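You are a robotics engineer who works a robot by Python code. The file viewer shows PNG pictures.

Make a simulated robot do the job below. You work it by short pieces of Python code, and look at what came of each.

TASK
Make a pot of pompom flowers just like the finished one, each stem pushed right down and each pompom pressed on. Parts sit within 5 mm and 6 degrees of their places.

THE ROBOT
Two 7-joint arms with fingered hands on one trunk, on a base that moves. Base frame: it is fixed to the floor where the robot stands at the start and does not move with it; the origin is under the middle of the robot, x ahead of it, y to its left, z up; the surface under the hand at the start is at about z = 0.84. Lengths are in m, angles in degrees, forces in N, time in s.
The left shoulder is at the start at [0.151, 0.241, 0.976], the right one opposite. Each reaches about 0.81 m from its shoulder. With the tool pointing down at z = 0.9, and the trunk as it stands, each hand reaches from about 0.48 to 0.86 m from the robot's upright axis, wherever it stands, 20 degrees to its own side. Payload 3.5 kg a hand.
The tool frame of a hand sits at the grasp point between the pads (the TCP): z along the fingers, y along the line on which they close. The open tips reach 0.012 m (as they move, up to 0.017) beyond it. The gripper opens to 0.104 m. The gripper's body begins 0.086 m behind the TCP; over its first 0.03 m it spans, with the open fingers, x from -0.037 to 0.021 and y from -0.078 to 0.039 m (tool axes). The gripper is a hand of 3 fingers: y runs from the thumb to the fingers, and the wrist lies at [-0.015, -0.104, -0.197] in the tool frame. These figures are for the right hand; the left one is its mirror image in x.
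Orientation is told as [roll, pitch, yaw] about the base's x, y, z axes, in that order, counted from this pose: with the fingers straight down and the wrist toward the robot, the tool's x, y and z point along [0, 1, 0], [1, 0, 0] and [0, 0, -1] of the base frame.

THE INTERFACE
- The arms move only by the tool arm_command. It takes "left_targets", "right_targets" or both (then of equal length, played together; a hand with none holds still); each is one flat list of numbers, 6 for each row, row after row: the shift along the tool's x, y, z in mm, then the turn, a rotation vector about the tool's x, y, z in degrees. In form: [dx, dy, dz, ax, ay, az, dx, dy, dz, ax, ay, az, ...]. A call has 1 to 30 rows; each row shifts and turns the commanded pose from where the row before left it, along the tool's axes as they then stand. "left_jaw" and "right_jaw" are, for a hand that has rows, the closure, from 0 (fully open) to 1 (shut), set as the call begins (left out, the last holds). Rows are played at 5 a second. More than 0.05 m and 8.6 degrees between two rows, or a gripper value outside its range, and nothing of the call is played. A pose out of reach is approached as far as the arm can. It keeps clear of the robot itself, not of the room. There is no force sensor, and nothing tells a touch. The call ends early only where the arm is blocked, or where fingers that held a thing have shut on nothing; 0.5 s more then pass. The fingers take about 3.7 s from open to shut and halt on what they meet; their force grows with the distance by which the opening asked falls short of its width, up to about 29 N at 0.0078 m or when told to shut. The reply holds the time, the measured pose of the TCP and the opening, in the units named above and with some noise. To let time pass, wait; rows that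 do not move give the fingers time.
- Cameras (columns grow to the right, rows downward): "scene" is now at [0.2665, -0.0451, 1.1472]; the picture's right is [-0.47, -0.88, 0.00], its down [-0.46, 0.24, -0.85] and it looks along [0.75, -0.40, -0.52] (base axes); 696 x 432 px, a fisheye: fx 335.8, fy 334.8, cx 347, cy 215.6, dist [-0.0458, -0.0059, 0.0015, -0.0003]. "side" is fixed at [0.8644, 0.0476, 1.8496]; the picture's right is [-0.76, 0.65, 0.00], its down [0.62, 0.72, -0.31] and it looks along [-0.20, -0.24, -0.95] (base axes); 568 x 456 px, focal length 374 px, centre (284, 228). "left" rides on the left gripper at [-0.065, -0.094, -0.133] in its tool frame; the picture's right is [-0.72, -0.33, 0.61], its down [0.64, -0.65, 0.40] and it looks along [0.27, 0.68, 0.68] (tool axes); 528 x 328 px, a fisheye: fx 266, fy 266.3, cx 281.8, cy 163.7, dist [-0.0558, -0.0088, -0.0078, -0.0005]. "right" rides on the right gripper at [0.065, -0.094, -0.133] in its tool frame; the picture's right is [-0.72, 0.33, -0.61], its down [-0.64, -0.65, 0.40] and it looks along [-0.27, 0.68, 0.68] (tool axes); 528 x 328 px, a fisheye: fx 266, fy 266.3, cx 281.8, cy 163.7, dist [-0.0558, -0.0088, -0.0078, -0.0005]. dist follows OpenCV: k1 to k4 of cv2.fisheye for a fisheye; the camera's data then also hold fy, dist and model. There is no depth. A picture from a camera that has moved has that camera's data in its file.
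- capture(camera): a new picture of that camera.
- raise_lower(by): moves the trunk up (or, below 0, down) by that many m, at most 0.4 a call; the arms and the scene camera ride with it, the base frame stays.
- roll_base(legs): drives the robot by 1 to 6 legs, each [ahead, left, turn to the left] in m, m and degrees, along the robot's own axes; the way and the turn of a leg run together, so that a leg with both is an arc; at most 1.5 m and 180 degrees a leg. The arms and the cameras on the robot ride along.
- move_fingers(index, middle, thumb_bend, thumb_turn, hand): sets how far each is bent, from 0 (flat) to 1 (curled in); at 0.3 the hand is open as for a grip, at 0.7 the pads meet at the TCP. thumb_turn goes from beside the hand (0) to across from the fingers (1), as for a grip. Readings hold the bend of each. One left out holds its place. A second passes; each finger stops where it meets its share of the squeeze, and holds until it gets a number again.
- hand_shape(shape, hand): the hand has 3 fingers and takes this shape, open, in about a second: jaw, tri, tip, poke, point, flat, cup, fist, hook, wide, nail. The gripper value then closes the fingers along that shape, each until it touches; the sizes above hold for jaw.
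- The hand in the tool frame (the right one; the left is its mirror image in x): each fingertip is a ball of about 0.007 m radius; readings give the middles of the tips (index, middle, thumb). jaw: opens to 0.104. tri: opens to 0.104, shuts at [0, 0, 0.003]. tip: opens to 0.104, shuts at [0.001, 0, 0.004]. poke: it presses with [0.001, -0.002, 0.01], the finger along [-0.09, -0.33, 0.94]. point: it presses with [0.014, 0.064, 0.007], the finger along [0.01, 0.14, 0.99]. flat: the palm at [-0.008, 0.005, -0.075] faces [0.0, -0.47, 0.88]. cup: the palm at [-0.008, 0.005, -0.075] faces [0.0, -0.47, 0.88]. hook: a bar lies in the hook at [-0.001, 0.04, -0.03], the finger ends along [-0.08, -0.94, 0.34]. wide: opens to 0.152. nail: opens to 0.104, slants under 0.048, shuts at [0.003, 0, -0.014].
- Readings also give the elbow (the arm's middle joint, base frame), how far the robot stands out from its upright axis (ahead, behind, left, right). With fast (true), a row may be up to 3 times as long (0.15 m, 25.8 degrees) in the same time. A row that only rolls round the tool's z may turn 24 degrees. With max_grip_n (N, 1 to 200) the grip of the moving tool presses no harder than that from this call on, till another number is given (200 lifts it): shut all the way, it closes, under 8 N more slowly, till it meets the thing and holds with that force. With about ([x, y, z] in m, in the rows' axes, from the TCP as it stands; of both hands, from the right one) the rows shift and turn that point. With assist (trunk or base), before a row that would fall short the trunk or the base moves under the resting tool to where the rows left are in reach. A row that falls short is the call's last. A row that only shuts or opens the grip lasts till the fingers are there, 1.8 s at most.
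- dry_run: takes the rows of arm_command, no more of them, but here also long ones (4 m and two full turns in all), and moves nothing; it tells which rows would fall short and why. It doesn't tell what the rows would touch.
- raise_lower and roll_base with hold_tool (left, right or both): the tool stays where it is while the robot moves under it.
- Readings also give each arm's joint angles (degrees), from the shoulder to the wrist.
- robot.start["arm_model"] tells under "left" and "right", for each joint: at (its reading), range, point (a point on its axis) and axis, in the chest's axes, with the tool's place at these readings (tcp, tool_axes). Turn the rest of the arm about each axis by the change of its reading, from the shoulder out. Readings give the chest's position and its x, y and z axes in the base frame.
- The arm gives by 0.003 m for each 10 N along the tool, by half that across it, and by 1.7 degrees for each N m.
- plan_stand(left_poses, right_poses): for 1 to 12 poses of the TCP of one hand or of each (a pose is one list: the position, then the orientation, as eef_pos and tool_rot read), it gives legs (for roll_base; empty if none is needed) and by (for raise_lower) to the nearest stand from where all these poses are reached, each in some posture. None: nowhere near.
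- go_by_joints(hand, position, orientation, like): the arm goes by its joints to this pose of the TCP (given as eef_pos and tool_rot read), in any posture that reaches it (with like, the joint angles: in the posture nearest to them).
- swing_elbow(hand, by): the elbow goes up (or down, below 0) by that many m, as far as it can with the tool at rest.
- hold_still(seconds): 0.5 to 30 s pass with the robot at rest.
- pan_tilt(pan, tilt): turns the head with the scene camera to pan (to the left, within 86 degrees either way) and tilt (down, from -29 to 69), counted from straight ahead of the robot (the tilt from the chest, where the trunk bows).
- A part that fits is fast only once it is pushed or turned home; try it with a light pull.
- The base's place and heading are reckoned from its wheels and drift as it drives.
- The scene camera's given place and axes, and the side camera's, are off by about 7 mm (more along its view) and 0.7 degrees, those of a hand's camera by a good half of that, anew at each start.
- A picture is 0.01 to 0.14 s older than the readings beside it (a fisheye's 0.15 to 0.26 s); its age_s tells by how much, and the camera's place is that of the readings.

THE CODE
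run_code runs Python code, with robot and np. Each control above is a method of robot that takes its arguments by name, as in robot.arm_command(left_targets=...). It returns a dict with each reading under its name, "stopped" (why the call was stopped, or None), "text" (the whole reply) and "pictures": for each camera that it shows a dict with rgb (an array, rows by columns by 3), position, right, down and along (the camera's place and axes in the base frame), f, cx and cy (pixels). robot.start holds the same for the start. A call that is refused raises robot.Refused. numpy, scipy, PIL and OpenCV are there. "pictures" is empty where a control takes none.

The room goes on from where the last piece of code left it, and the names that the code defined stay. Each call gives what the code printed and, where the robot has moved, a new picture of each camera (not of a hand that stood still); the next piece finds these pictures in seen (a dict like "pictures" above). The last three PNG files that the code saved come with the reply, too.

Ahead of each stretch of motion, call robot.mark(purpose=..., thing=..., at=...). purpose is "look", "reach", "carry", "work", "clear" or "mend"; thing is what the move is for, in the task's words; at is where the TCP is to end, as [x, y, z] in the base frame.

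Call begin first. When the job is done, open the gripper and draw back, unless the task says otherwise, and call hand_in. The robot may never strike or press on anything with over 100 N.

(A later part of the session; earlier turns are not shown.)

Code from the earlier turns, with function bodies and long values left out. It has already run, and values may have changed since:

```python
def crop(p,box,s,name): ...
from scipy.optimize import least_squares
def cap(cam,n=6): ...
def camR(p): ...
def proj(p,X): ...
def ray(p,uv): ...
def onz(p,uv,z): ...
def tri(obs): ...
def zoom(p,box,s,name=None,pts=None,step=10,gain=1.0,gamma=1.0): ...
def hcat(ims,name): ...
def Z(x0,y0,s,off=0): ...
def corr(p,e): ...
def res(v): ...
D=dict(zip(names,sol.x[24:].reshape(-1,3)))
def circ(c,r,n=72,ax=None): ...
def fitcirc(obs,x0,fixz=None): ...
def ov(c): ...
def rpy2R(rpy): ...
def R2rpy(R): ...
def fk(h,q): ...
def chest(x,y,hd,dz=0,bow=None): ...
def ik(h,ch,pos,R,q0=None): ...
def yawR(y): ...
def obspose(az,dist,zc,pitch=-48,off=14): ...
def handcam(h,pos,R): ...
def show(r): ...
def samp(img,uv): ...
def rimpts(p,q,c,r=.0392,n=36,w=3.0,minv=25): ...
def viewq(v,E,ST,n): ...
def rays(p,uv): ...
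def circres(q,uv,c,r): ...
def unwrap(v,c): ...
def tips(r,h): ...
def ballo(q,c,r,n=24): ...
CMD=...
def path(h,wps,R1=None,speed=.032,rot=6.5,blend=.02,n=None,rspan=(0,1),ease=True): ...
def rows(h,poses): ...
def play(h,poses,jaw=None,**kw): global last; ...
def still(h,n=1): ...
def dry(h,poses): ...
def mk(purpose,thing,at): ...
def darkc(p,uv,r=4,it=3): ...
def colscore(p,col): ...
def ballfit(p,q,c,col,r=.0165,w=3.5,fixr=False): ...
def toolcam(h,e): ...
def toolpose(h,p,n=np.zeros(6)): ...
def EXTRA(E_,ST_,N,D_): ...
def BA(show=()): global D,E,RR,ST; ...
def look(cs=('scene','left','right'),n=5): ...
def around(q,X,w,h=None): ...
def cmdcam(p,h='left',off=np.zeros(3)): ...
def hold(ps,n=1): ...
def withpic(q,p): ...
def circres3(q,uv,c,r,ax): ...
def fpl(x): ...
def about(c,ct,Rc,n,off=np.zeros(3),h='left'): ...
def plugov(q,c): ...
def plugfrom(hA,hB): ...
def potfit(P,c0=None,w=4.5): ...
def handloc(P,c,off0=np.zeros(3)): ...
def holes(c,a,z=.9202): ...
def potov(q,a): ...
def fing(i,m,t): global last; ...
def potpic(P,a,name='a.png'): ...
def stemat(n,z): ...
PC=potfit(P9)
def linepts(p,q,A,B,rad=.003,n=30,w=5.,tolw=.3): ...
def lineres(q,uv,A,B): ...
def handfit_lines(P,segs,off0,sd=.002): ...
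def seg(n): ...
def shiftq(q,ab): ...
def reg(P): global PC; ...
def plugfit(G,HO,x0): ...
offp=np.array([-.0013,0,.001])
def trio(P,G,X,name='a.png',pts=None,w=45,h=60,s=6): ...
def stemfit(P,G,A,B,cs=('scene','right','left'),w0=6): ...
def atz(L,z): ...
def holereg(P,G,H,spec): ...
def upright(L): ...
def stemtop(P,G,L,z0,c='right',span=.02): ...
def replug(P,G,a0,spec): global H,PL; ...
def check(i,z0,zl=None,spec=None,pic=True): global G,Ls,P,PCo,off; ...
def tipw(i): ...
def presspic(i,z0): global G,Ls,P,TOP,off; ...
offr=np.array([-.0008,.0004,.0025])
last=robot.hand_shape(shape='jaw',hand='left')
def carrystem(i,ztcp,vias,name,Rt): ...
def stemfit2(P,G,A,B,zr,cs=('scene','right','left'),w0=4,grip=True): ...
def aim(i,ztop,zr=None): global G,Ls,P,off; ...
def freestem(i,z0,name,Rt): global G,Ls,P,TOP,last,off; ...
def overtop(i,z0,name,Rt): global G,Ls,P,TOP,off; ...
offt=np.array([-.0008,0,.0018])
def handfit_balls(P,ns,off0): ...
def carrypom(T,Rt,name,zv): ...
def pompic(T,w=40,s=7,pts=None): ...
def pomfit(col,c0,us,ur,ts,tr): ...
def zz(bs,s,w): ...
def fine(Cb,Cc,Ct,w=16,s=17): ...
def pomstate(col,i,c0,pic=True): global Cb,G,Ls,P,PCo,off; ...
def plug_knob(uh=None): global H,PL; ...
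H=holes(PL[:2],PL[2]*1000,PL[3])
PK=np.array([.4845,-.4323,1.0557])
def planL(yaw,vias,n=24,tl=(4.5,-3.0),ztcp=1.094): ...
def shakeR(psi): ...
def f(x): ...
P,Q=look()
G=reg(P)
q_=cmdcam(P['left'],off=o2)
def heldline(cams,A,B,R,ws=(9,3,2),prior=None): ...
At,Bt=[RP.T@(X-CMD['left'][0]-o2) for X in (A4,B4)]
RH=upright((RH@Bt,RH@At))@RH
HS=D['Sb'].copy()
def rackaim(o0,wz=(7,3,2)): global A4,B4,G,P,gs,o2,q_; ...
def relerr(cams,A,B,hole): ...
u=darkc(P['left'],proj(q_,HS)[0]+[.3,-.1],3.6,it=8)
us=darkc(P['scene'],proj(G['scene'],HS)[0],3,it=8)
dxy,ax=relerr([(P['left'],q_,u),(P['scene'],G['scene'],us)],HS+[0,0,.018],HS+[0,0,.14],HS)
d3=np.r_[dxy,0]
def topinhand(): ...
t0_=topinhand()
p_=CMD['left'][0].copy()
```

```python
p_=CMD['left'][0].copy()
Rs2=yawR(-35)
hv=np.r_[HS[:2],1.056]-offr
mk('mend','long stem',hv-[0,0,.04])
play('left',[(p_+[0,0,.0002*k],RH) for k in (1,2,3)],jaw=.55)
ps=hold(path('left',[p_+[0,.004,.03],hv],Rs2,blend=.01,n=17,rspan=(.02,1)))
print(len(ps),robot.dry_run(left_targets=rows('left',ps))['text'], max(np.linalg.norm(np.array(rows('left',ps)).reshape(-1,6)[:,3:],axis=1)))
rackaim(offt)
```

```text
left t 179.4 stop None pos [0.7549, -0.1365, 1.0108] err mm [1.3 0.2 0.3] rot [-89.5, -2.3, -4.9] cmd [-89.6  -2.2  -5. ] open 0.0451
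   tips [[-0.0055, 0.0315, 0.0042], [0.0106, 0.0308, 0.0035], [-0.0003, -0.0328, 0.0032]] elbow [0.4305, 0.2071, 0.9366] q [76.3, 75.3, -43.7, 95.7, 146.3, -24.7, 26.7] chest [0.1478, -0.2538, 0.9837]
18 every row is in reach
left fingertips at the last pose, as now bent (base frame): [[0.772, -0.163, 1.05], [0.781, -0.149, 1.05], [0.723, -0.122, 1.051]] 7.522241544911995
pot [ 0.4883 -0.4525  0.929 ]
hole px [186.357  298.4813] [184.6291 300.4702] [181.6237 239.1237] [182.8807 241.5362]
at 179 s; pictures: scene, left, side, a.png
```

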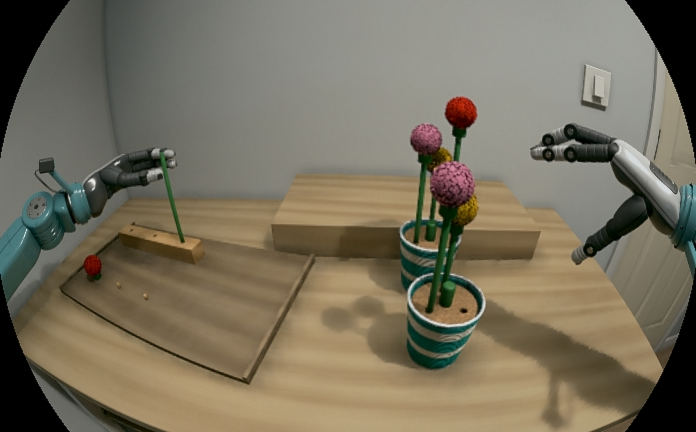

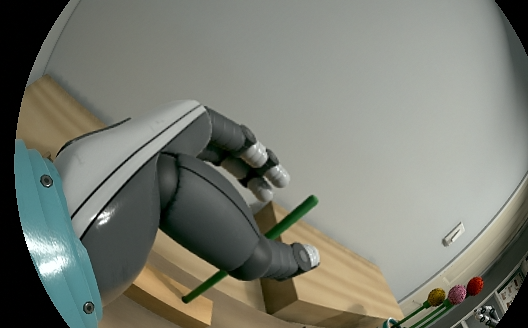

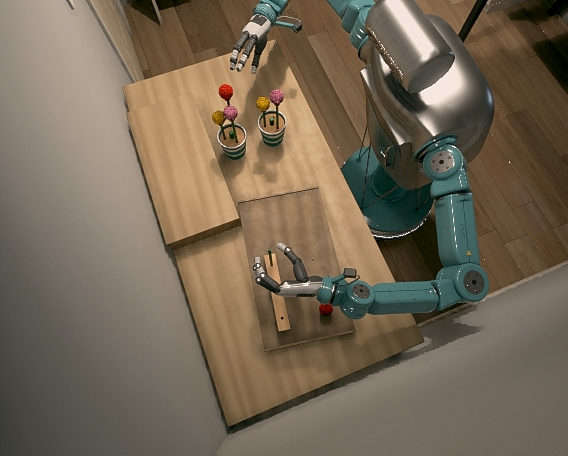

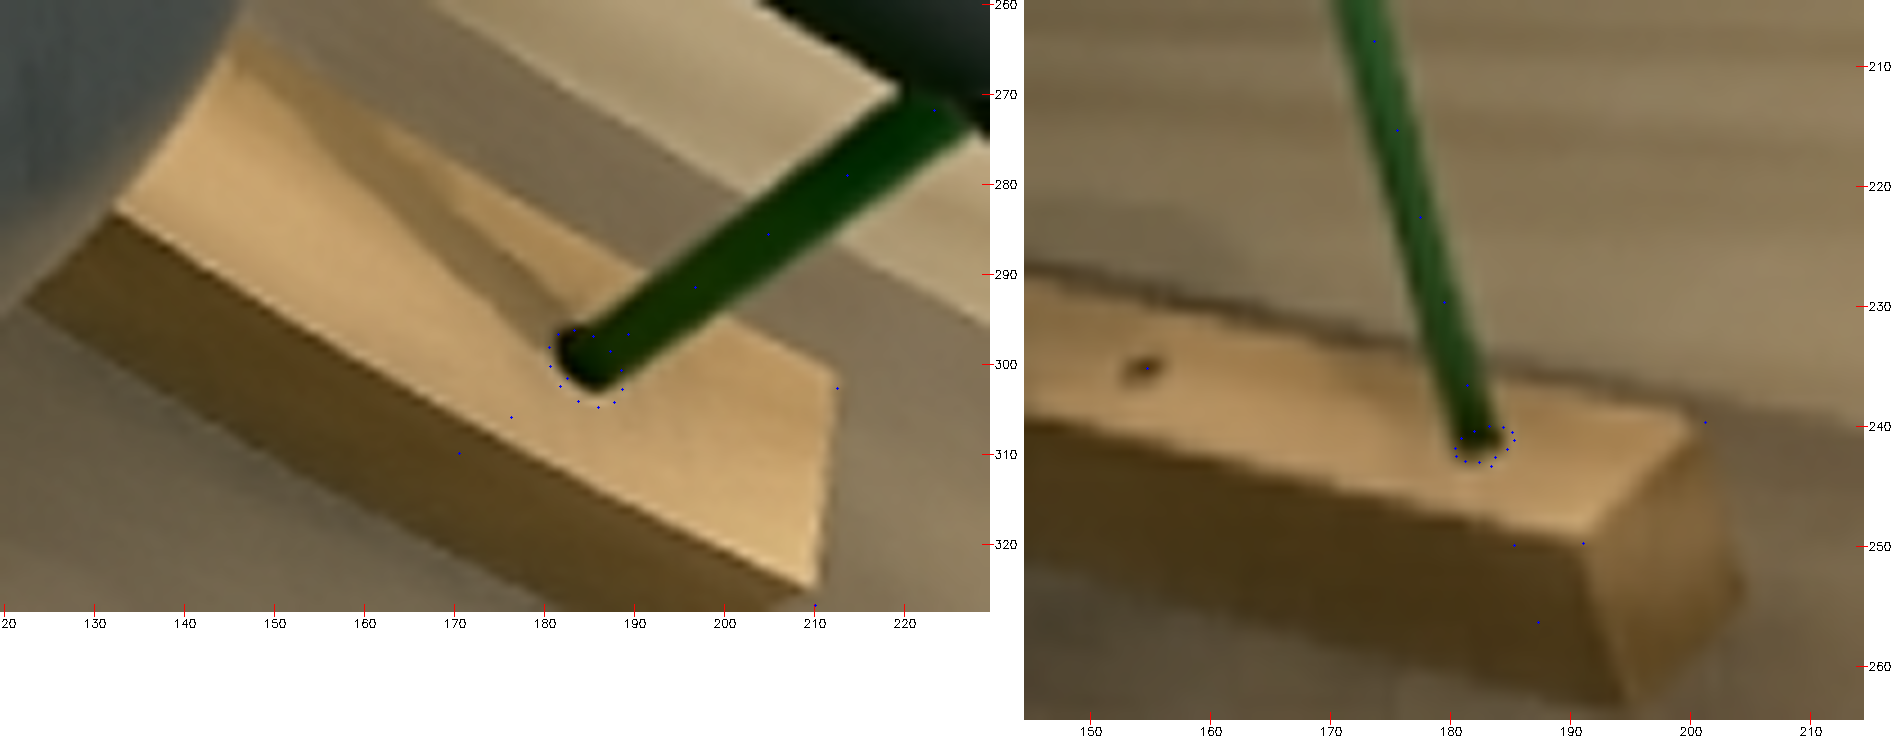

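```python
zl_=Z(120,260,9)
o2=least_squares(lambda o:np.r_[proj(cmdcam(P['left'],off=o),D['rk2'])[0]-zl_(840,372),proj(cmdcam(P['left'],off=o),D['rk1'])[0]-zl_(813,588),proj(cmdcam(P['left'],off=o),HS)[0]-zl_(590,357),(o-[.0012,0,.0003])/.0007],offt,x_scale=.001).x; print(o2)
q_=cmdcam(P['left'],off=o2)
gs=least_squares(lambda ab:proj(shiftq(G['scene'],ab),HS)[0]-us,[0,0],x_scale=.001).x; GS2=shiftq(G['scene'],gs)
A,B=[CMD['left'][0]+o2+RH@X for X in (At,Bt)]
B5,A5=heldline([(P['left'],q_,100,.3),(P['scene'],GS2,60,.4)],atz((A,B),.8815),A,RH,ws=(4,2),prior=np.r_[HS[:2],.8815]); print(B5,A5,HS)
D['Lb'],D['Ltop']=atz((B5,A5),.8793),atz((B5,A5),1.0325)
hv=D['Ltop']+[0,0,.024]-Rs2@[-.001,0,0]-offr
ps=hold(path('left',[p_+[0,.004,.03],hv],Rs2,blend=.01,n=17,rspan=(.02,1)))
play('left',ps)
r=robot.hand_shape(shape='tip',hand='left'); print(r['left_fingertips'],r['left_bend'],r['left_opening'],r['stopped'])
P,Q=look(); G=reg(P)
o_,q_,nn=handfit_lines(P,[seg('L')],offr); print(o_,nn)
pts=np.array([stemat('L',z) for z in list(np.arange(.879,1.03,.01))+[1.0325]]+[D['Mb'],[.7829,-.0788,.8794],D['rk1'],D['rk2']])
zoom(P['left'],around(q_,stemat('L',.99),130,100),5,'a.png',pts=proj(q_,pts));
```

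```text
[-0.0006 -0.0005  0.0001]
[(60, -0.0, 0.07), (48, -0.0, 0.06)]
[ 0.7495 -0.1403  0.8815] [ 0.7495 -0.1403  1.0315] [ 0.7494 -0.1404  0.8792]
left t 183.1 stop None pos [0.7498, -0.1396, 1.0562] err mm [-1.1  0.3  2.2] rot [0.0, 0.1, -34.9] cmd [  0.   0. -35.] open 0.0451
   tips [[-0.0055, 0.0315, 0.0042], [0.0106, 0.0308, 0.0035], [-0.0003, -0.0328, 0.0032]] elbow [0.5194, 0.0711, 1.0703] q [131.6, 43.8, -64.6, 69.5, 82.4, -95.6, 10.9] chest [0.1477, -0.2541, 0.9837]
[[-0.0001, 0.0586, 0.0015], [0.009, -0.0033, -0.0426], [0.0002, -0.0585, 0.0024]] [0.31, 0.9, 0.35, 0.98] 0.0914 None
pot [ 0.4883 -0.4525  0.929 ]
[-0.0008 -0.0001  0.0025] [30]
at 191 s; pictures: scene, left, side, a.png
```

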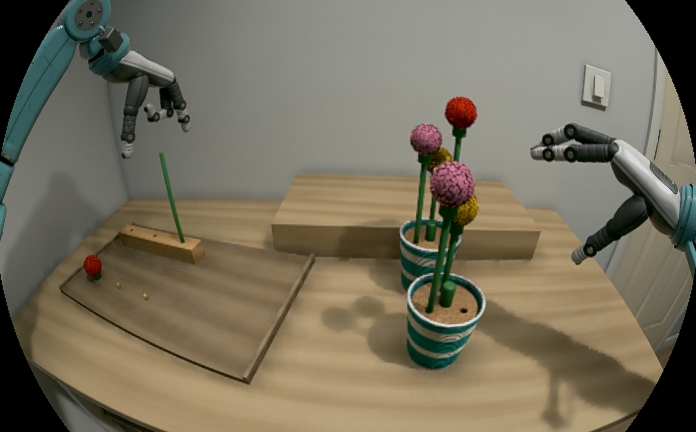

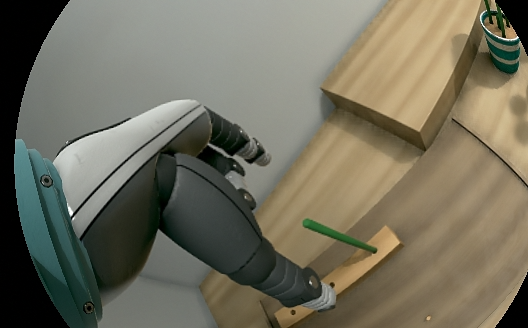

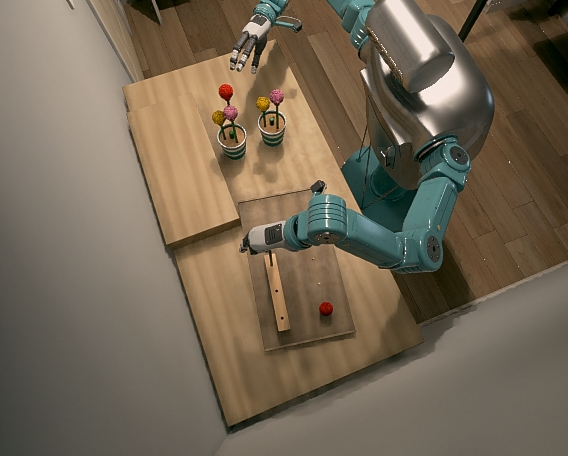

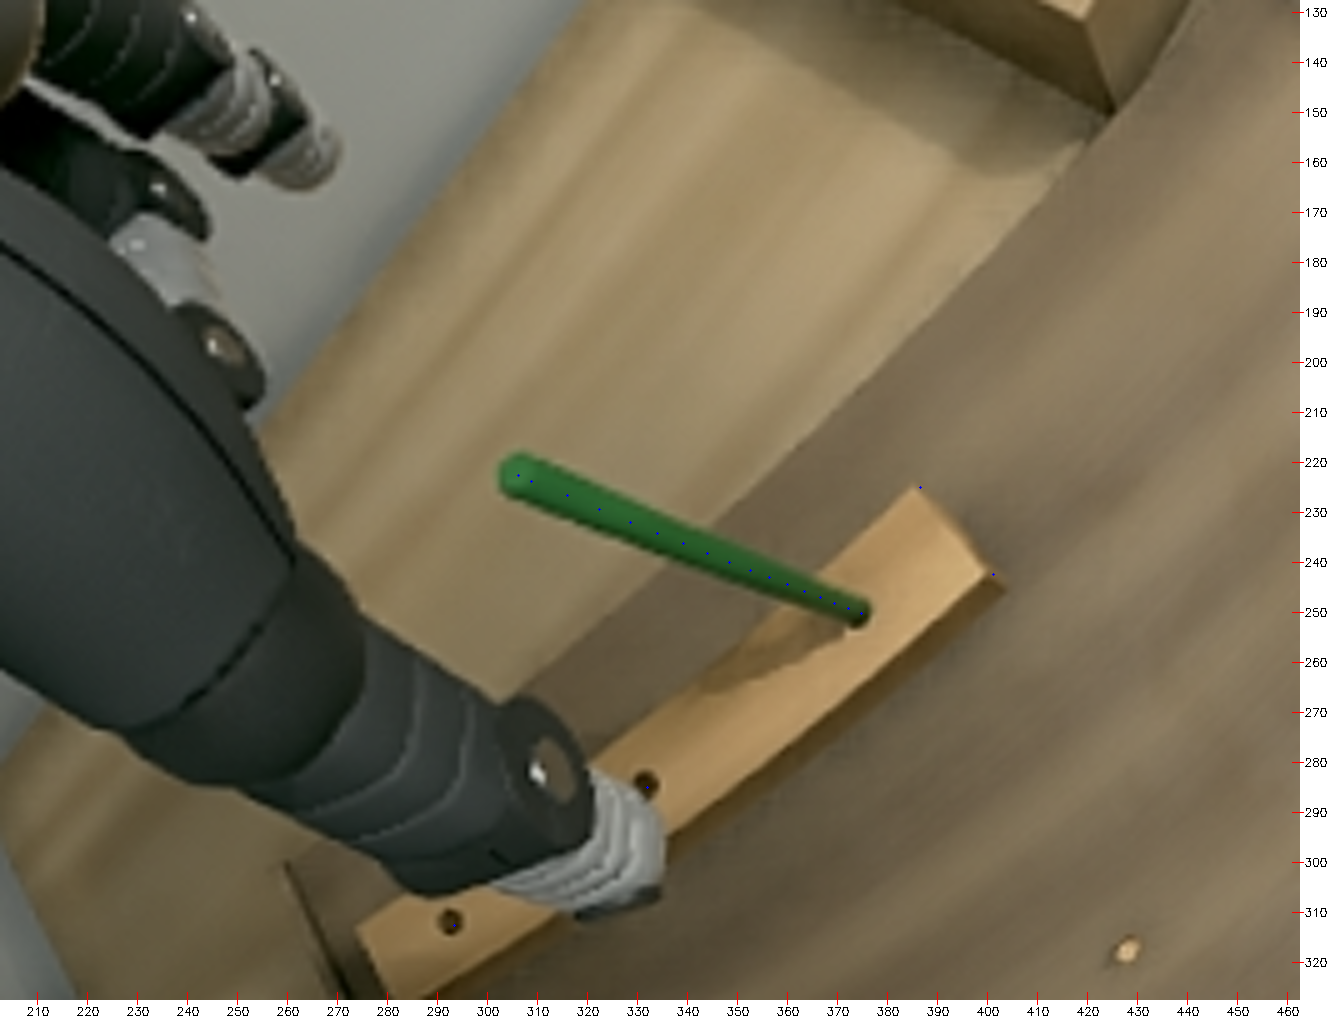

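```python
zg=1.018; GS2t=np.array([-.0005,0,0])
tgL=stemat('L',zg)-Rs2@GS2t-o_
mk('mend','long stem',tgL)
play('left',hold(path('left',[tgL],Rs2,n=7)),jaw=.82)
P,Q=look(n=3); G=reg(P)
o_,q_,nn=handfit_lines(P,[(stemat('L',.885),stemat('L',1.005))],o_); print(o_,nn,'stem in tool',Rs2.T@(stemat('L',zg)-CMD['left'][0]-o_))
tp=[CMD['left'][0]+o_+Rs2@np.array(t) for t in last['left_fingertips']]
pts=np.array([stemat('L',z) for z in list(np.arange(.879,1.03,.01))+[1.0325]]+[D['rk1'],D['rk2']]+tp)
hcat([zoom(P['left'],(230,160,350,270),8,pts=np.vstack([proj(q_,pts),ballo(q_,tp[0],.007),ballo(q_,tp[2],.007)])),zoom(P['scene'],around(GS2,stemat('L',1.02),28,32),14,pts=np.vstack([proj(GS2,pts),ballo(GS2,tp[0],.007),ballo(GS2,tp[2],.007)]))],'a.png');
```

```text
left t 193.6 stop None pos [0.7508, -0.139, 1.017] err mm [0.2 0.8 1.5] rot [0.0, 0.1, -34.9] cmd [  0.   0. -35.] open 0.0198
   tips [[-0.0008, 0.0166, 0.0031], [0.0086, -0.0046, -0.0475], [0.0002, -0.0172, 0.003]] elbow [0.5128, 0.0904, 1.0482] q [127.1, 48.3, -66.1, 77.2, 83.1, -91.0, 13.8] chest [0.148, -0.2531, 0.9838]
pot [ 0.4883 -0.4524  0.9289]
[-0.0008  0.0005  0.0025] [30] stem in tool [-0.0009  0.0003 -0.    ]
at 194 s; pictures: scene, left, side, a.png
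```

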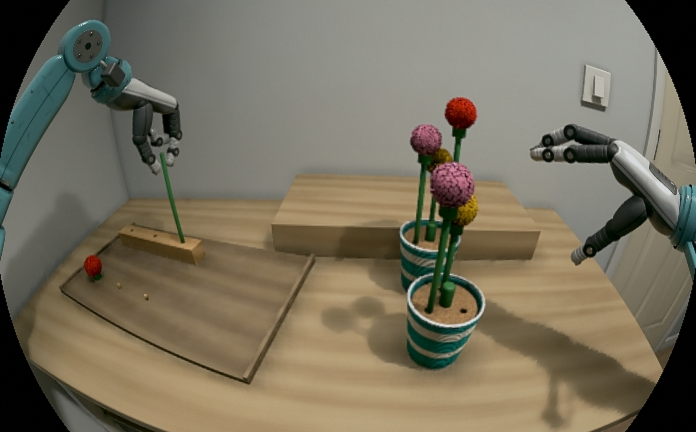

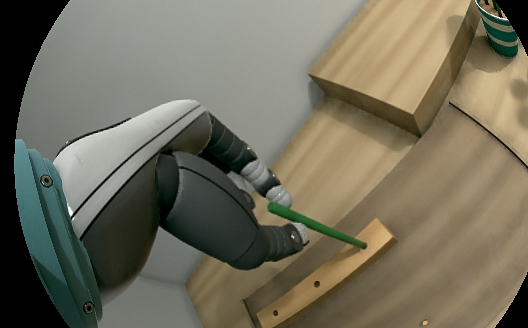

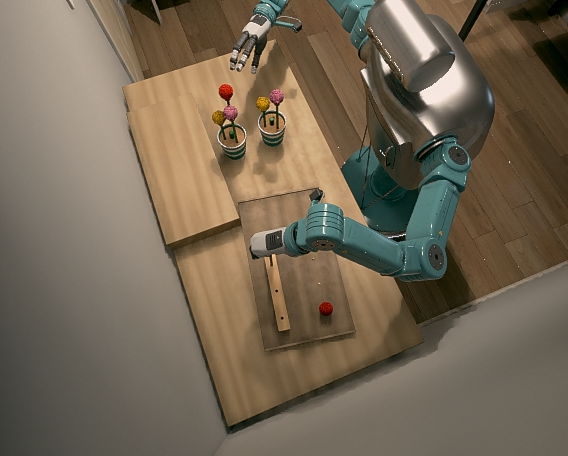

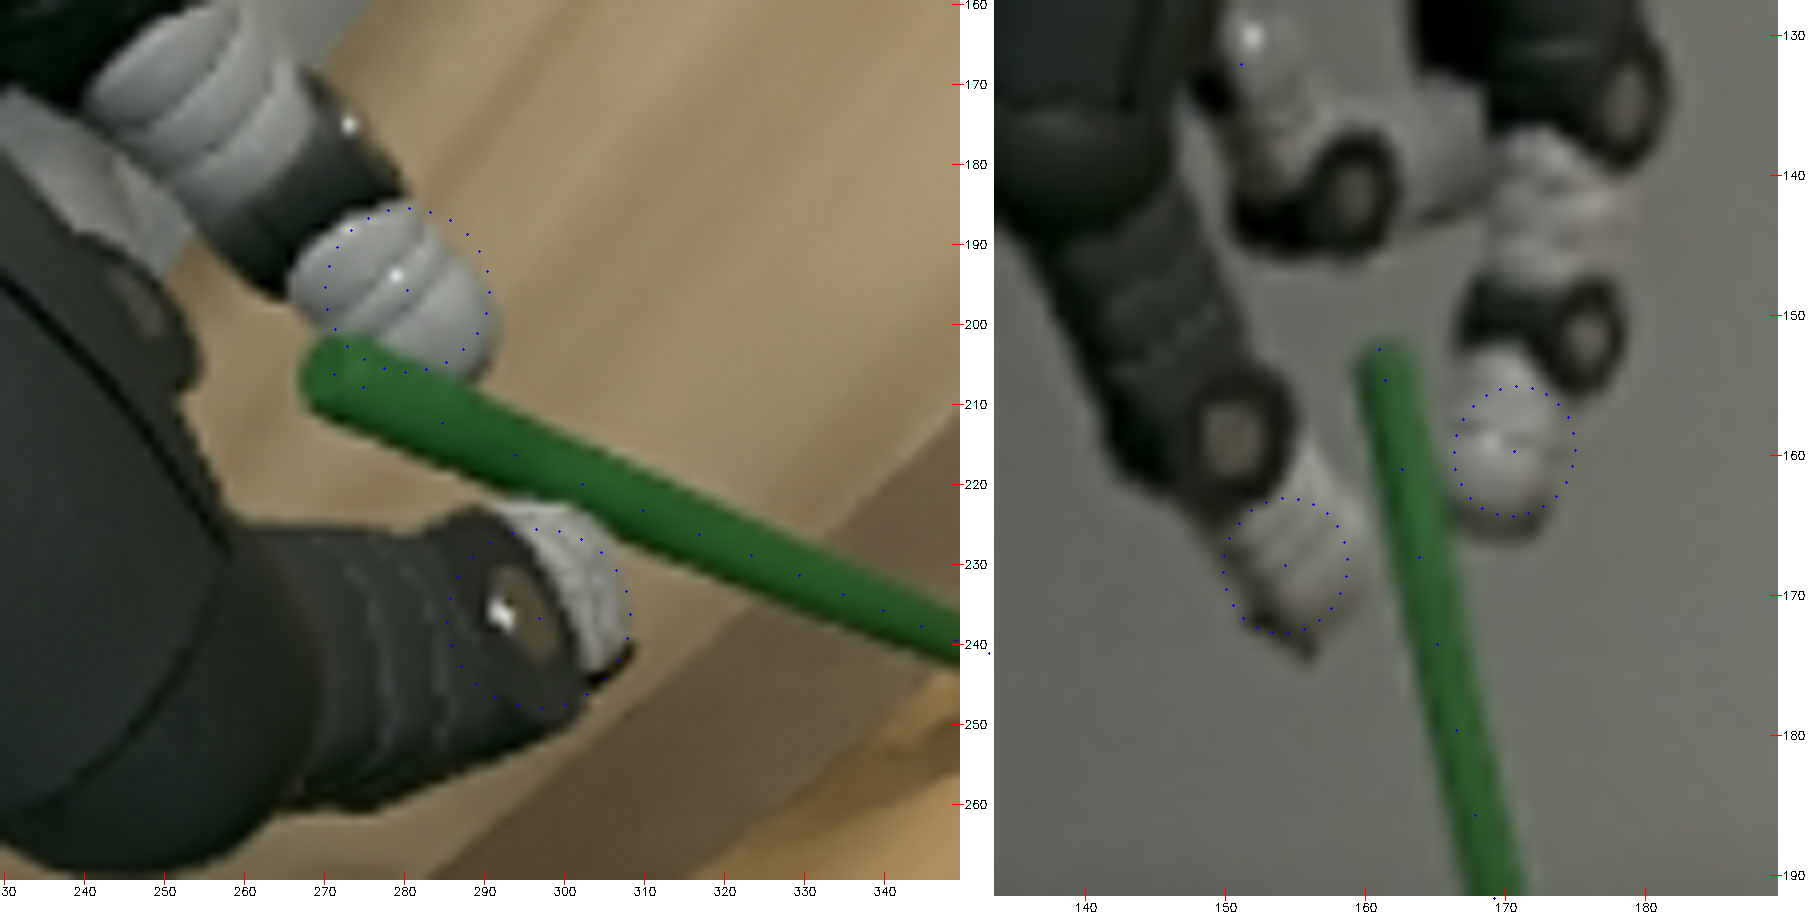

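```python
p_=CMD['left'][0].copy()
play('left',[(p_,Rs2)],jaw=1,max_grip_n=5)
Pa=cap('left',2); Pas=cap('scene',2)
mk('carry','long stem',np.r_[H[1][:2],1.059])
play('left',hold([(p_+[0,0,d],Rs2) for d in (.003,.009,.015,.019)]))
P,Q=look(n=3); G=reg(P)
q2=cmdcam(P['left'],off=o_); pts=np.array([stemat('L',z)+[0,0,.019] for z in list(np.arange(.879,1.03,.01))+[1.0325]])
hcat([zoom(Pa,(230,160,400,270),4,pts=proj(q2,pts)),zoom(P['left'],(230,160,400,270),4,pts=proj(q2,pts)),zoom(P['scene'],around(GS2,stemat('L',1.03),28,32),8,pts=proj(GS2,pts))],'a.png');
```

```text
left t 194.9 stop None pos [0.7507, -0.1391, 1.017] err mm [0.1 0.7 1.5] rot [0.0, 0.1, -34.9] cmd [  0.   0. -35.] open 0.0008
   tips [[-0.0011, 0.0077, 0.0035], [0.0085, -0.0029, -0.05], [0.0, -0.0092, 0.0031]] elbow [0.5128, 0.0904, 1.0482] q [127.1, 48.2, -66.1, 77.2, 83.1, -91.0, 13.8] chest [0.148, -0.2531, 0.9838]
left t 196.0 stop None pos [0.7505, -0.1402, 1.0362] err mm [-0.1 -0.4  1.7] rot [0.0, 0.1, -34.9] cmd [  0.   0. -35.] open 0.0003
   tips [[-0.0011, 0.0077, 0.0035], [0.0087, -0.0035, -0.0569], [0.0, -0.0092, 0.0031]] elbow [0.5156, 0.0814, 1.0577] q [129.3, 46.2, -65.6, 73.8, 83.0, -93.0, 12.7] chest [0.148, -0.2532, 0.9838]
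pot [ 0.4883 -0.4524  0.9289]
at 196 s; pictures: scene, left, side, a.png
```

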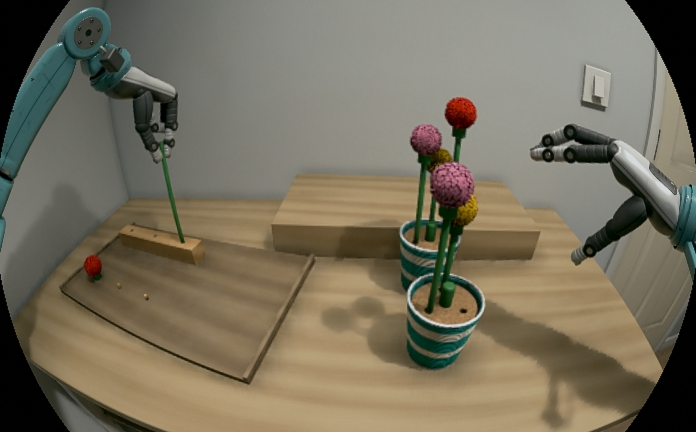

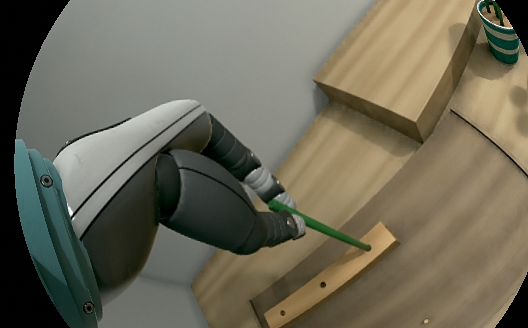

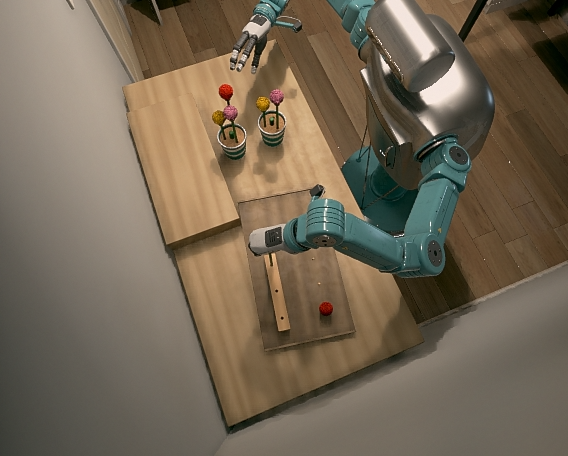

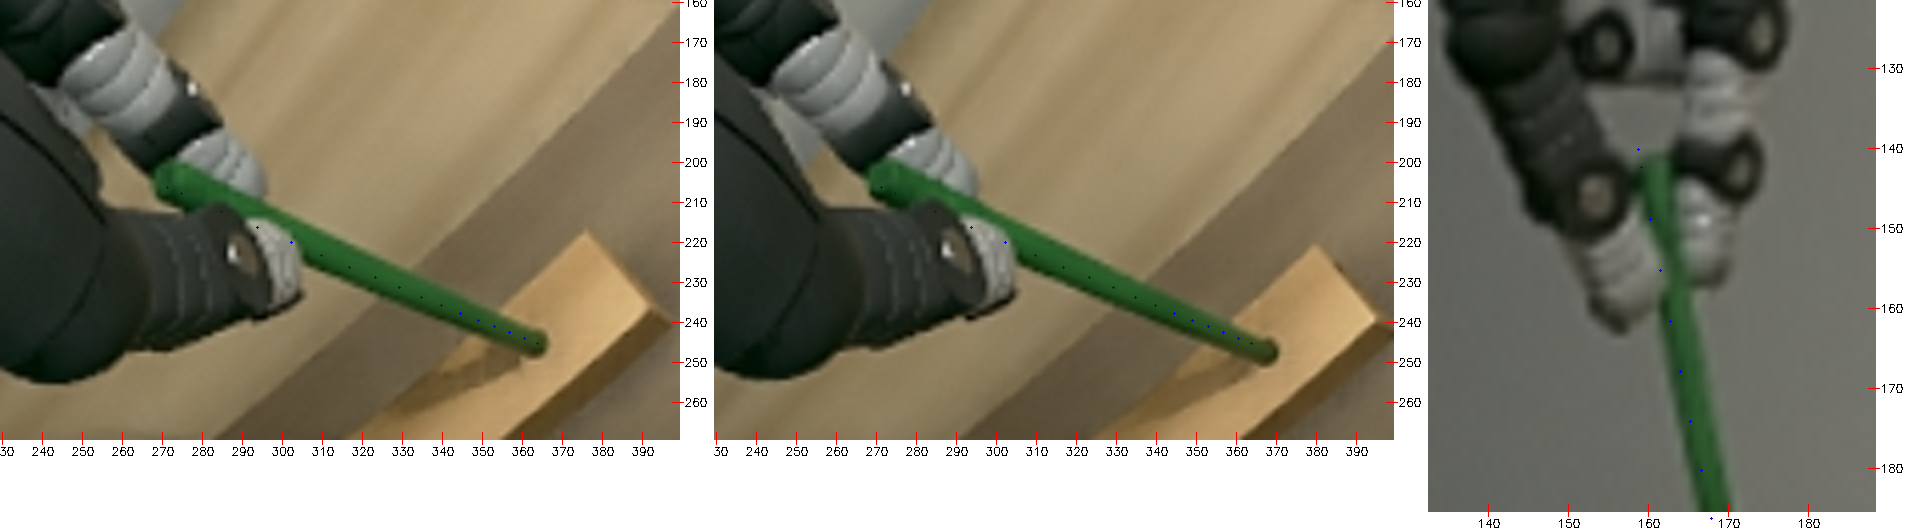

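```python
p_=CMD['left'][0].copy(); RL=yawR(-55)
ps=[(p_+[0,0,d],Rs2) for d in (.004,.011,.02,.031)]
sv_=CMD['left']; CMD['left']=list(ps[-1])
ps+=path('left',[p_+[0,0,.07],[.545,-.30,1.128]],RL,blend=.014,speed=.032,rspan=(.1,.95)); CMD['left']=sv_
play('left',hold(ps))
P,Q=look(n=3); G=reg(P); off=np.array([-.0012,0,0.]); G['left']=cmdcam(P['left'],off=off)
gp=CMD['left'][0]+off+RL@[-.0015,0,0]
pts=np.array([gp-[0,0,z] for z in np.arange(-.0145,.171,.0154)])
trio(P,G,gp-[0,0,.08],pts=pts,w=70,h=110,s=4) if False else None
hcat([zoom(P['scene'],(220,40,400,300),4,pts=proj(G['scene'],pts)),zoom(P['right'],(40,0,260,170),4,pts=proj(G['right'],pts)),zoom(P['left'],(250,180,400,280),3,pts=proj(G['left'],pts))],'a.png');
```

```text
left t 199.8 stop None pos [0.5433, -0.2997, 1.1298] err mm [-1.7  0.3  1.8] rot [-0.1, 0.2, -55.0] cmd [  0.   0. -55.] open 0.0002
   tips [[-0.0011, 0.0077, 0.0035], [0.0087, -0.0035, -0.0569], [0.0, -0.0092, 0.0031]] elbow [0.5078, -0.0078, 1.1289] q [142.1, 26.5, -59.2, 85.9, 97.3, -102.5, 32.8] chest [0.1489, -0.2535, 0.9826]
pot [ 0.4882 -0.4527  0.9291]
at 200 s; pictures: scene, left, side
```

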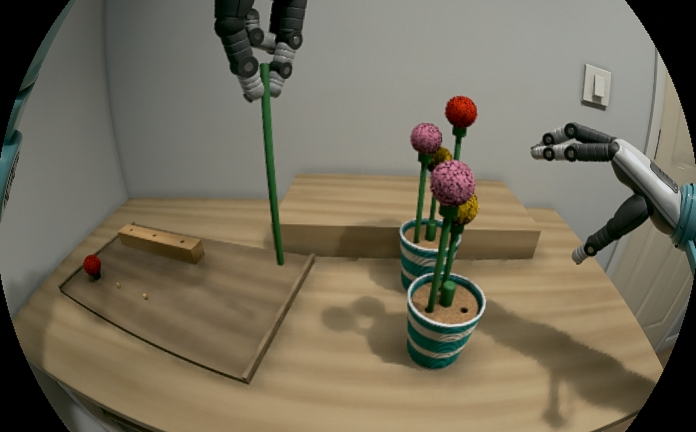

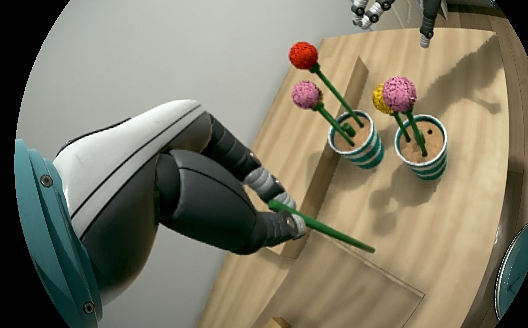

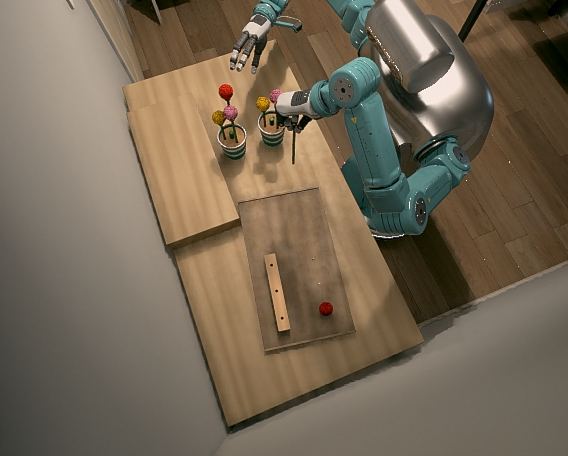

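```python
off,G['left']=handloc(P,PC,off); print(off)
gp=CMD['left'][0]+off+RL@[-.0015,0,0]
Ls=stemfit2(P,G,gp-[0,0,.168],gp,dict(scene=(.965,1.11),right=(.965,1.11),left=(.965,1.10)),grip=False,w0=7)
gt=RL.T@(atz(Ls,gp[2])-CMD['left'][0]-off); print('in tool',gt)
pts=np.array([atz(Ls,z) for z in np.arange(gp[2]+.0145,gp[2]-.171,-.01533)])
hcat([zoom(P['scene'],(220,40,320,280),4,pts=proj(G['scene'],pts)),zoom(P['scene'],(230,50,300,110),12,pts=proj(G['scene'],pts)),zoom(P['right'],(40,0,200,170),4,pts=proj(G['right'],pts))],'a.png');
RL2=upright(Ls)@RL; GSh=gt.copy()
tg=np.r_[H[1][:2],.933+.1695]-RL2@GSh-np.array([-.0016,-.0005,-.0004])
ps=hold(path('left',[[.476,-.365,1.13],[.444,-.42,1.13],[.449,-.459,1.127],tg+[0,0,.016],tg],RL2,blend=.011,n=16),2)
print(R2rpy(RL2),robot.dry_run(left_targets=rows('left',ps))['text'])
for p,R in ps[4:]: print(np.round(p,4),round(np.linalg.norm((p+R@GSh-PK)[:2])-.021,4),np.round(p+R@[-.065,-.094,-.133],3))
```

```text
[0.0021 0.0015 0.0005]
stem {'scene': (40, -0.11, 0.12), 'right': (39, 0.06, 0.06), 'left': (34, 0.11, 0.11)} tilt [-0.5614 -0.7597] grip res [-6.8  0.5  0. ]
in tool [-0.0028 -0.0008  0.    ]
[ -0.8955  -0.3003 -54.9977] every row is in reach
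left fingertips at the last pose, as now bent (base frame): [[0.481, -0.472, 1.099], [0.483, -0.457, 1.16], [0.472, -0.458, 1.1]]
[ 0.4996 -0.3427  1.1293] 0.0684 [ 0.393 -0.303  1.262]
[ 0.486  -0.3559  1.1297] 0.0545 [ 0.379 -0.316  1.263]
[ 0.4732 -0.3709  1.13  ] 0.041 [ 0.367 -0.33   1.263]
[ 0.4625 -0.3883  1.13  ] 0.0287 [ 0.356 -0.348  1.263]
[ 0.4524 -0.406   1.13  ] 0.0221 [ 0.346 -0.365  1.263]
[ 0.4462 -0.424   1.1295] 0.0207 [ 0.34  -0.383  1.263]
[ 0.4472 -0.4422  1.1282] 0.0205 [ 0.341 -0.401  1.262]
[ 0.4529 -0.456   1.126 ] 0.0213 [ 0.347 -0.415  1.259]
[ 0.4639 -0.462   1.1221] 0.0175 [ 0.358 -0.421  1.255]
[ 0.4725 -0.4642  1.116 ] 0.015 [ 0.367 -0.423  1.249]
[ 0.4757 -0.4649  1.1085] 0.0145 [ 0.37  -0.423  1.242]
[ 0.4768 -0.4651  1.1029] 0.0144 [ 0.371 -0.424  1.236]
[ 0.4768 -0.4651  1.1029] 0.0144 [ 0.371 -0.424  1.236]
[ 0.4768 -0.4651  1.1029] 0.0144 [ 0.371 -0.424  1.236]
at 200 s; pictures: scene, side, a.png
```

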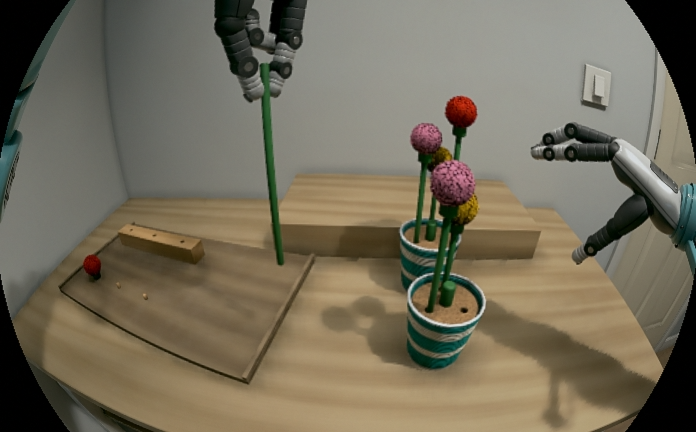

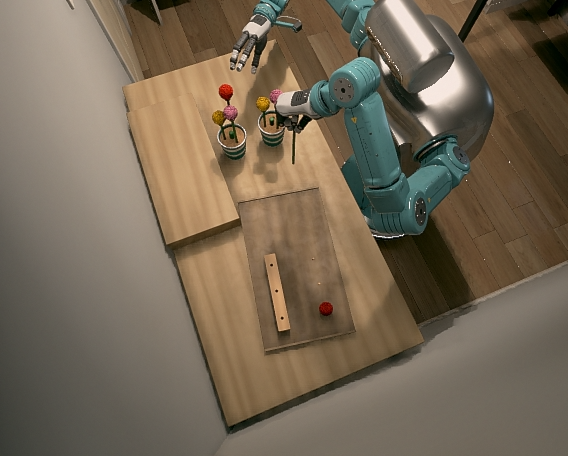

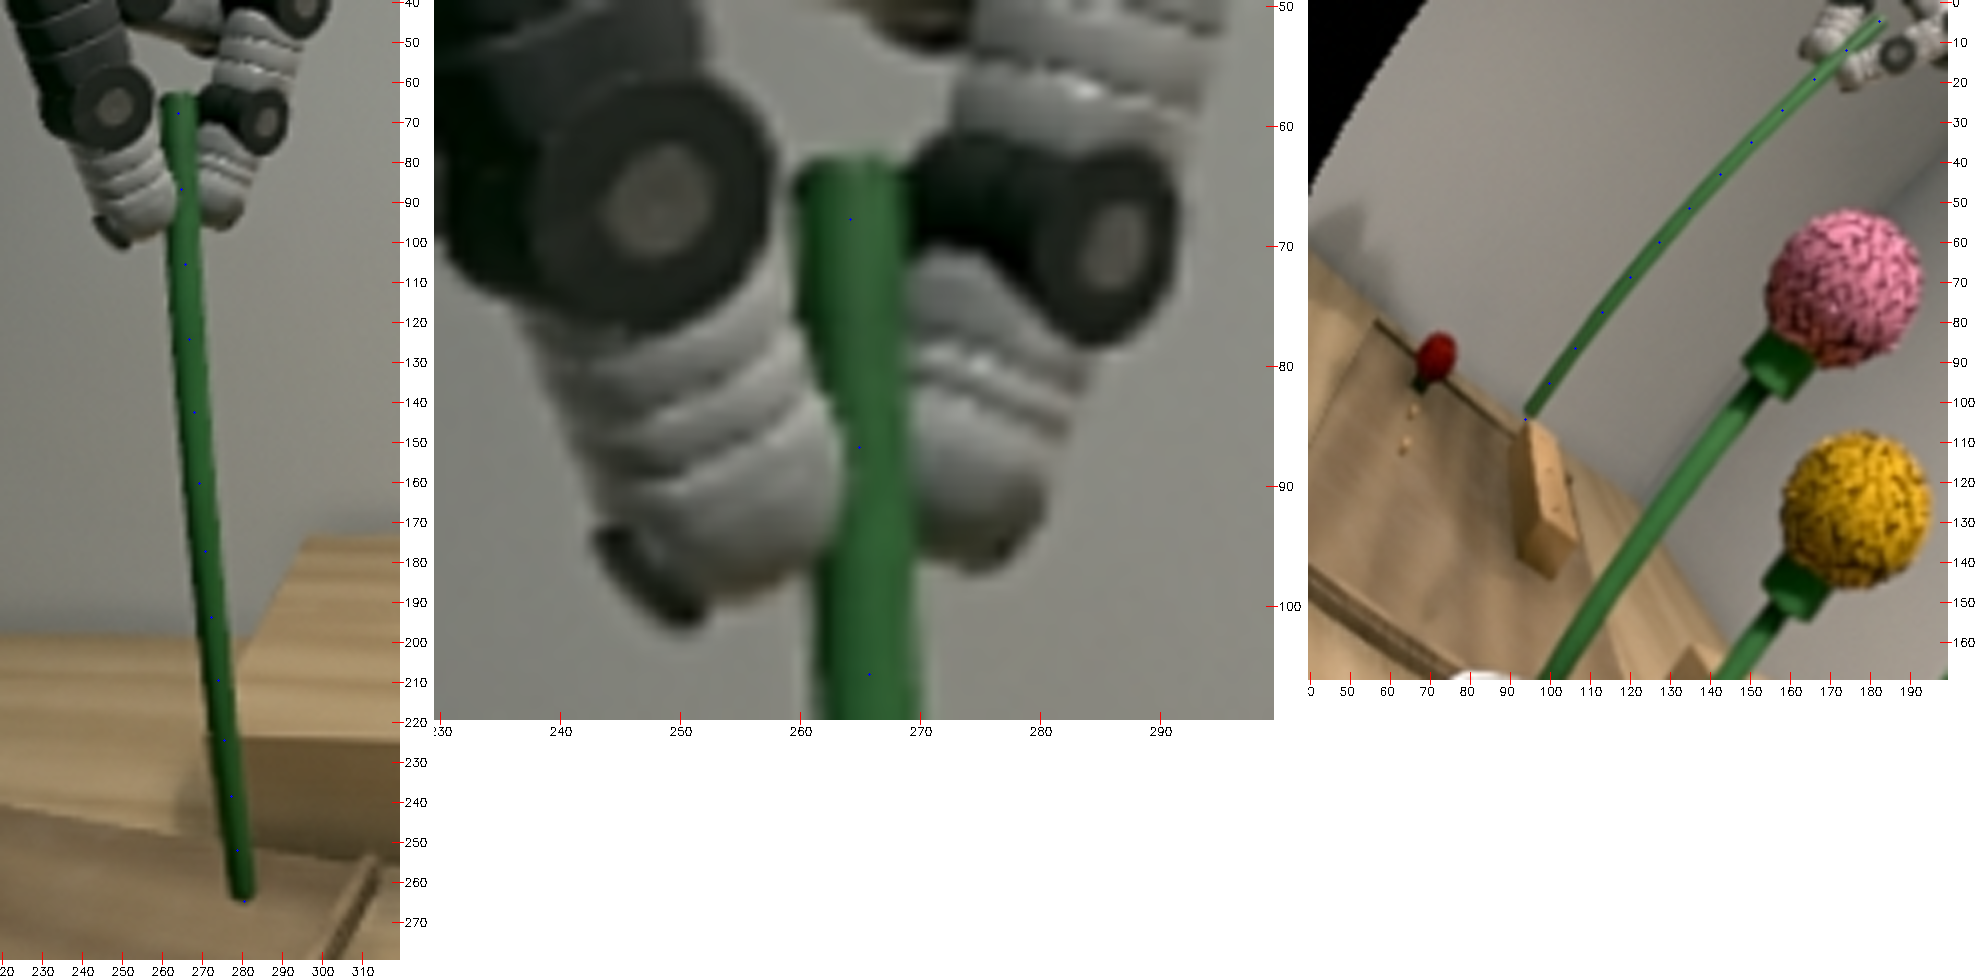

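```python
GSh=np.array([-.001,-.0002,0])
tg=np.r_[H[1][:2],.932+.1695]-RL2@GSh-np.array([-.0016,-.0005,-.0004])
ps=hold(path('left',[[.476,-.365,1.13],[.443,-.42,1.13],[.448,-.459,1.127],tg+[0,0,.016],tg],RL2,blend=.011,n=16),1)
mk('carry','long stem',tg-[0,0,.042])
play('left',ps)
P,Q=look(); G=reg(P); off,G['left']=handloc(P,PC,offp); print(off)
gp=CMD['left'][0]+off+CMD['left'][1]@GSh
Ls=stemfit2(P,G,gp-[0,0,.168],gp,dict(scene=(.937,1.085),right=(.955,1.085),left=(.937,1.07)),grip=False,w0=7)
print('tip-hole',(atz(Ls,.931)-H[1])*1000,'in tool',CMD['left'][1].T@(atz(Ls,gp[2])-CMD['left'][0]-off))
bs=trio(P,G,H[1]+[0,0,.012],pts=np.array(list(circ(H[1],.004,16))+[atz(Ls,z) for z in np.arange(.92,.97,.004)]),w=20,h=25,s=13)
```

```text
left t 203.5 stop None pos [0.4752, -0.4652, 1.1031] err mm [0.3 0.5 1.2] rot [-0.8, -0.3, -54.9] cmd [ -0.9  -0.3 -55. ] open 0.0
   tips [[-0.0007, 0.0096, 0.0042], [0.0087, -0.0035, -0.0569], [-0.0011, -0.0083, 0.003]] elbow [0.4728, -0.1359, 1.1468] q [144.1, 1.0, -65.4, 73.4, 90.0, -93.9, 44.0] chest [0.1471, -0.2537, 0.9842]
pot [ 0.4883 -0.4525  0.929 ]
[ 0.0002  0.001  -0.0016]
stem {'scene': (37, 0.06, 0.06), 'right': (31, 0.03, 0.13), 'left': (25, -0.12, 0.19)} tilt [ 2.1674 -3.202 ] grip res [-6.1 -0.9  0. ]
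tip-hole [-5.6224  8.9001 11.4   ] in tool [-0.0031  0.0009  0.    ]
{'scene': (446, 276, 486, 326), 'right': (84, 179, 124, 229), 'left': (352, 224, 392, 274)}
at 204 s; pictures: scene, left, side, a.png
```

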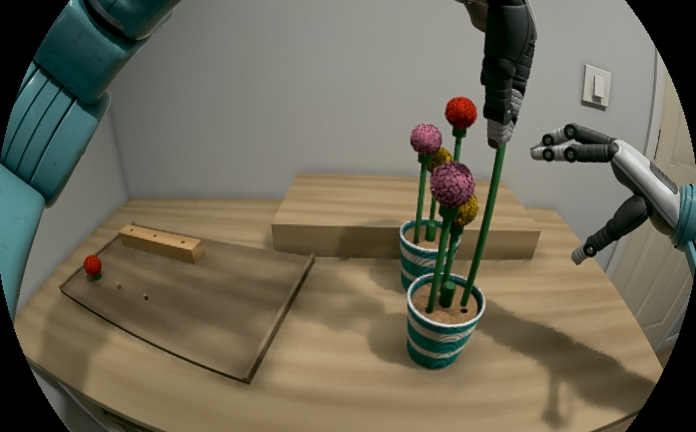

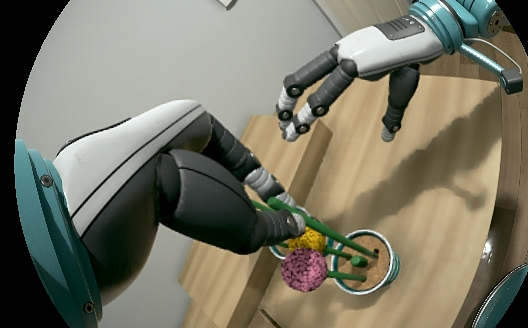

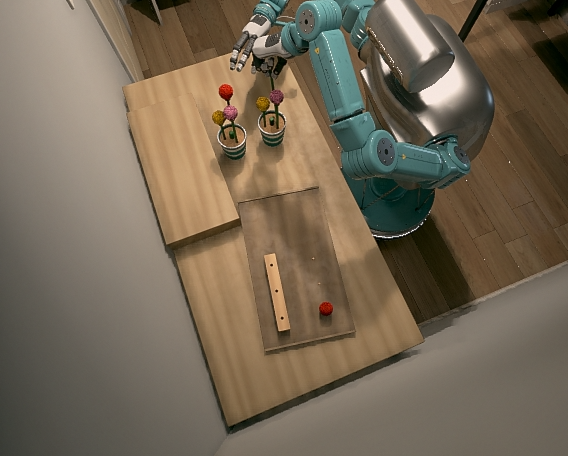

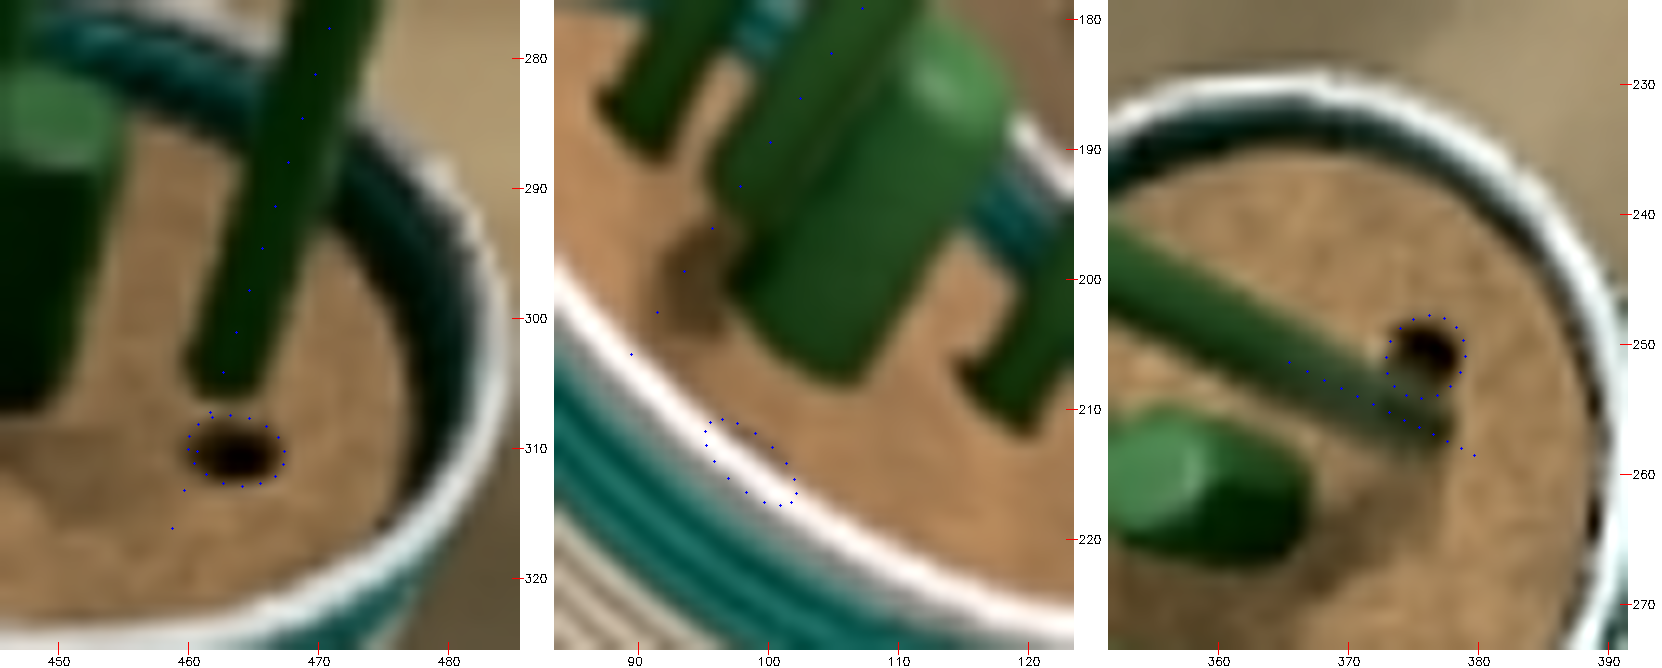

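```python
fr=[cap('left',1) for i in range(3)]
P,Q=look(n=2); G=reg(P); off,G['left']=handloc(P,PC,off); print(off,[f['read'].get('clock') for f in fr],P['right']['read'].get('clock'))
gp=CMD['left'][0]+off+CMD['left'][1]@GSh
Ls=stemfit2(P,G,*Ls,dict(scene=(.937,1.085),right=(.955,1.085),left=(.937,1.07)),grip=False,w0=6)
print('tip-hole',(atz(Ls,.931)-H[1])*1000,'in tool',CMD['left'][1].T@(atz(Ls,gp[2])-CMD['left'][0]-off))
hcat([zoom(f,(260,190,400,275),4) for f in fr],'b.png')
bs=trio(P,G,H[1]+[0,0,.012],pts=np.array(list(circ(H[1],.004,16))+[atz(Ls,z) for z in np.arange(.92,.97,.004)]),w=20,h=25,s=13)
```

```text
pot [ 0.4883 -0.4525  0.929 ]
[ 0.0003  0.001  -0.0018] [None, None, None] None
stem {'scene': (37, 0.06, 0.07), 'right': (31, 0.03, 0.15), 'left': (25, -0.12, 0.21)} tilt [ 2.168  -3.2005] grip res [-6.2 -0.8  0. ]
tip-hole [-5.6405  8.916  11.4   ] in tool [-0.0031  0.0008  0.    ]
{'scene': (446, 276, 486, 326), 'right': (84, 179, 124, 229), 'left': (352, 224, 392, 274)}
at 204 s; pictures: b.png, a.png
```

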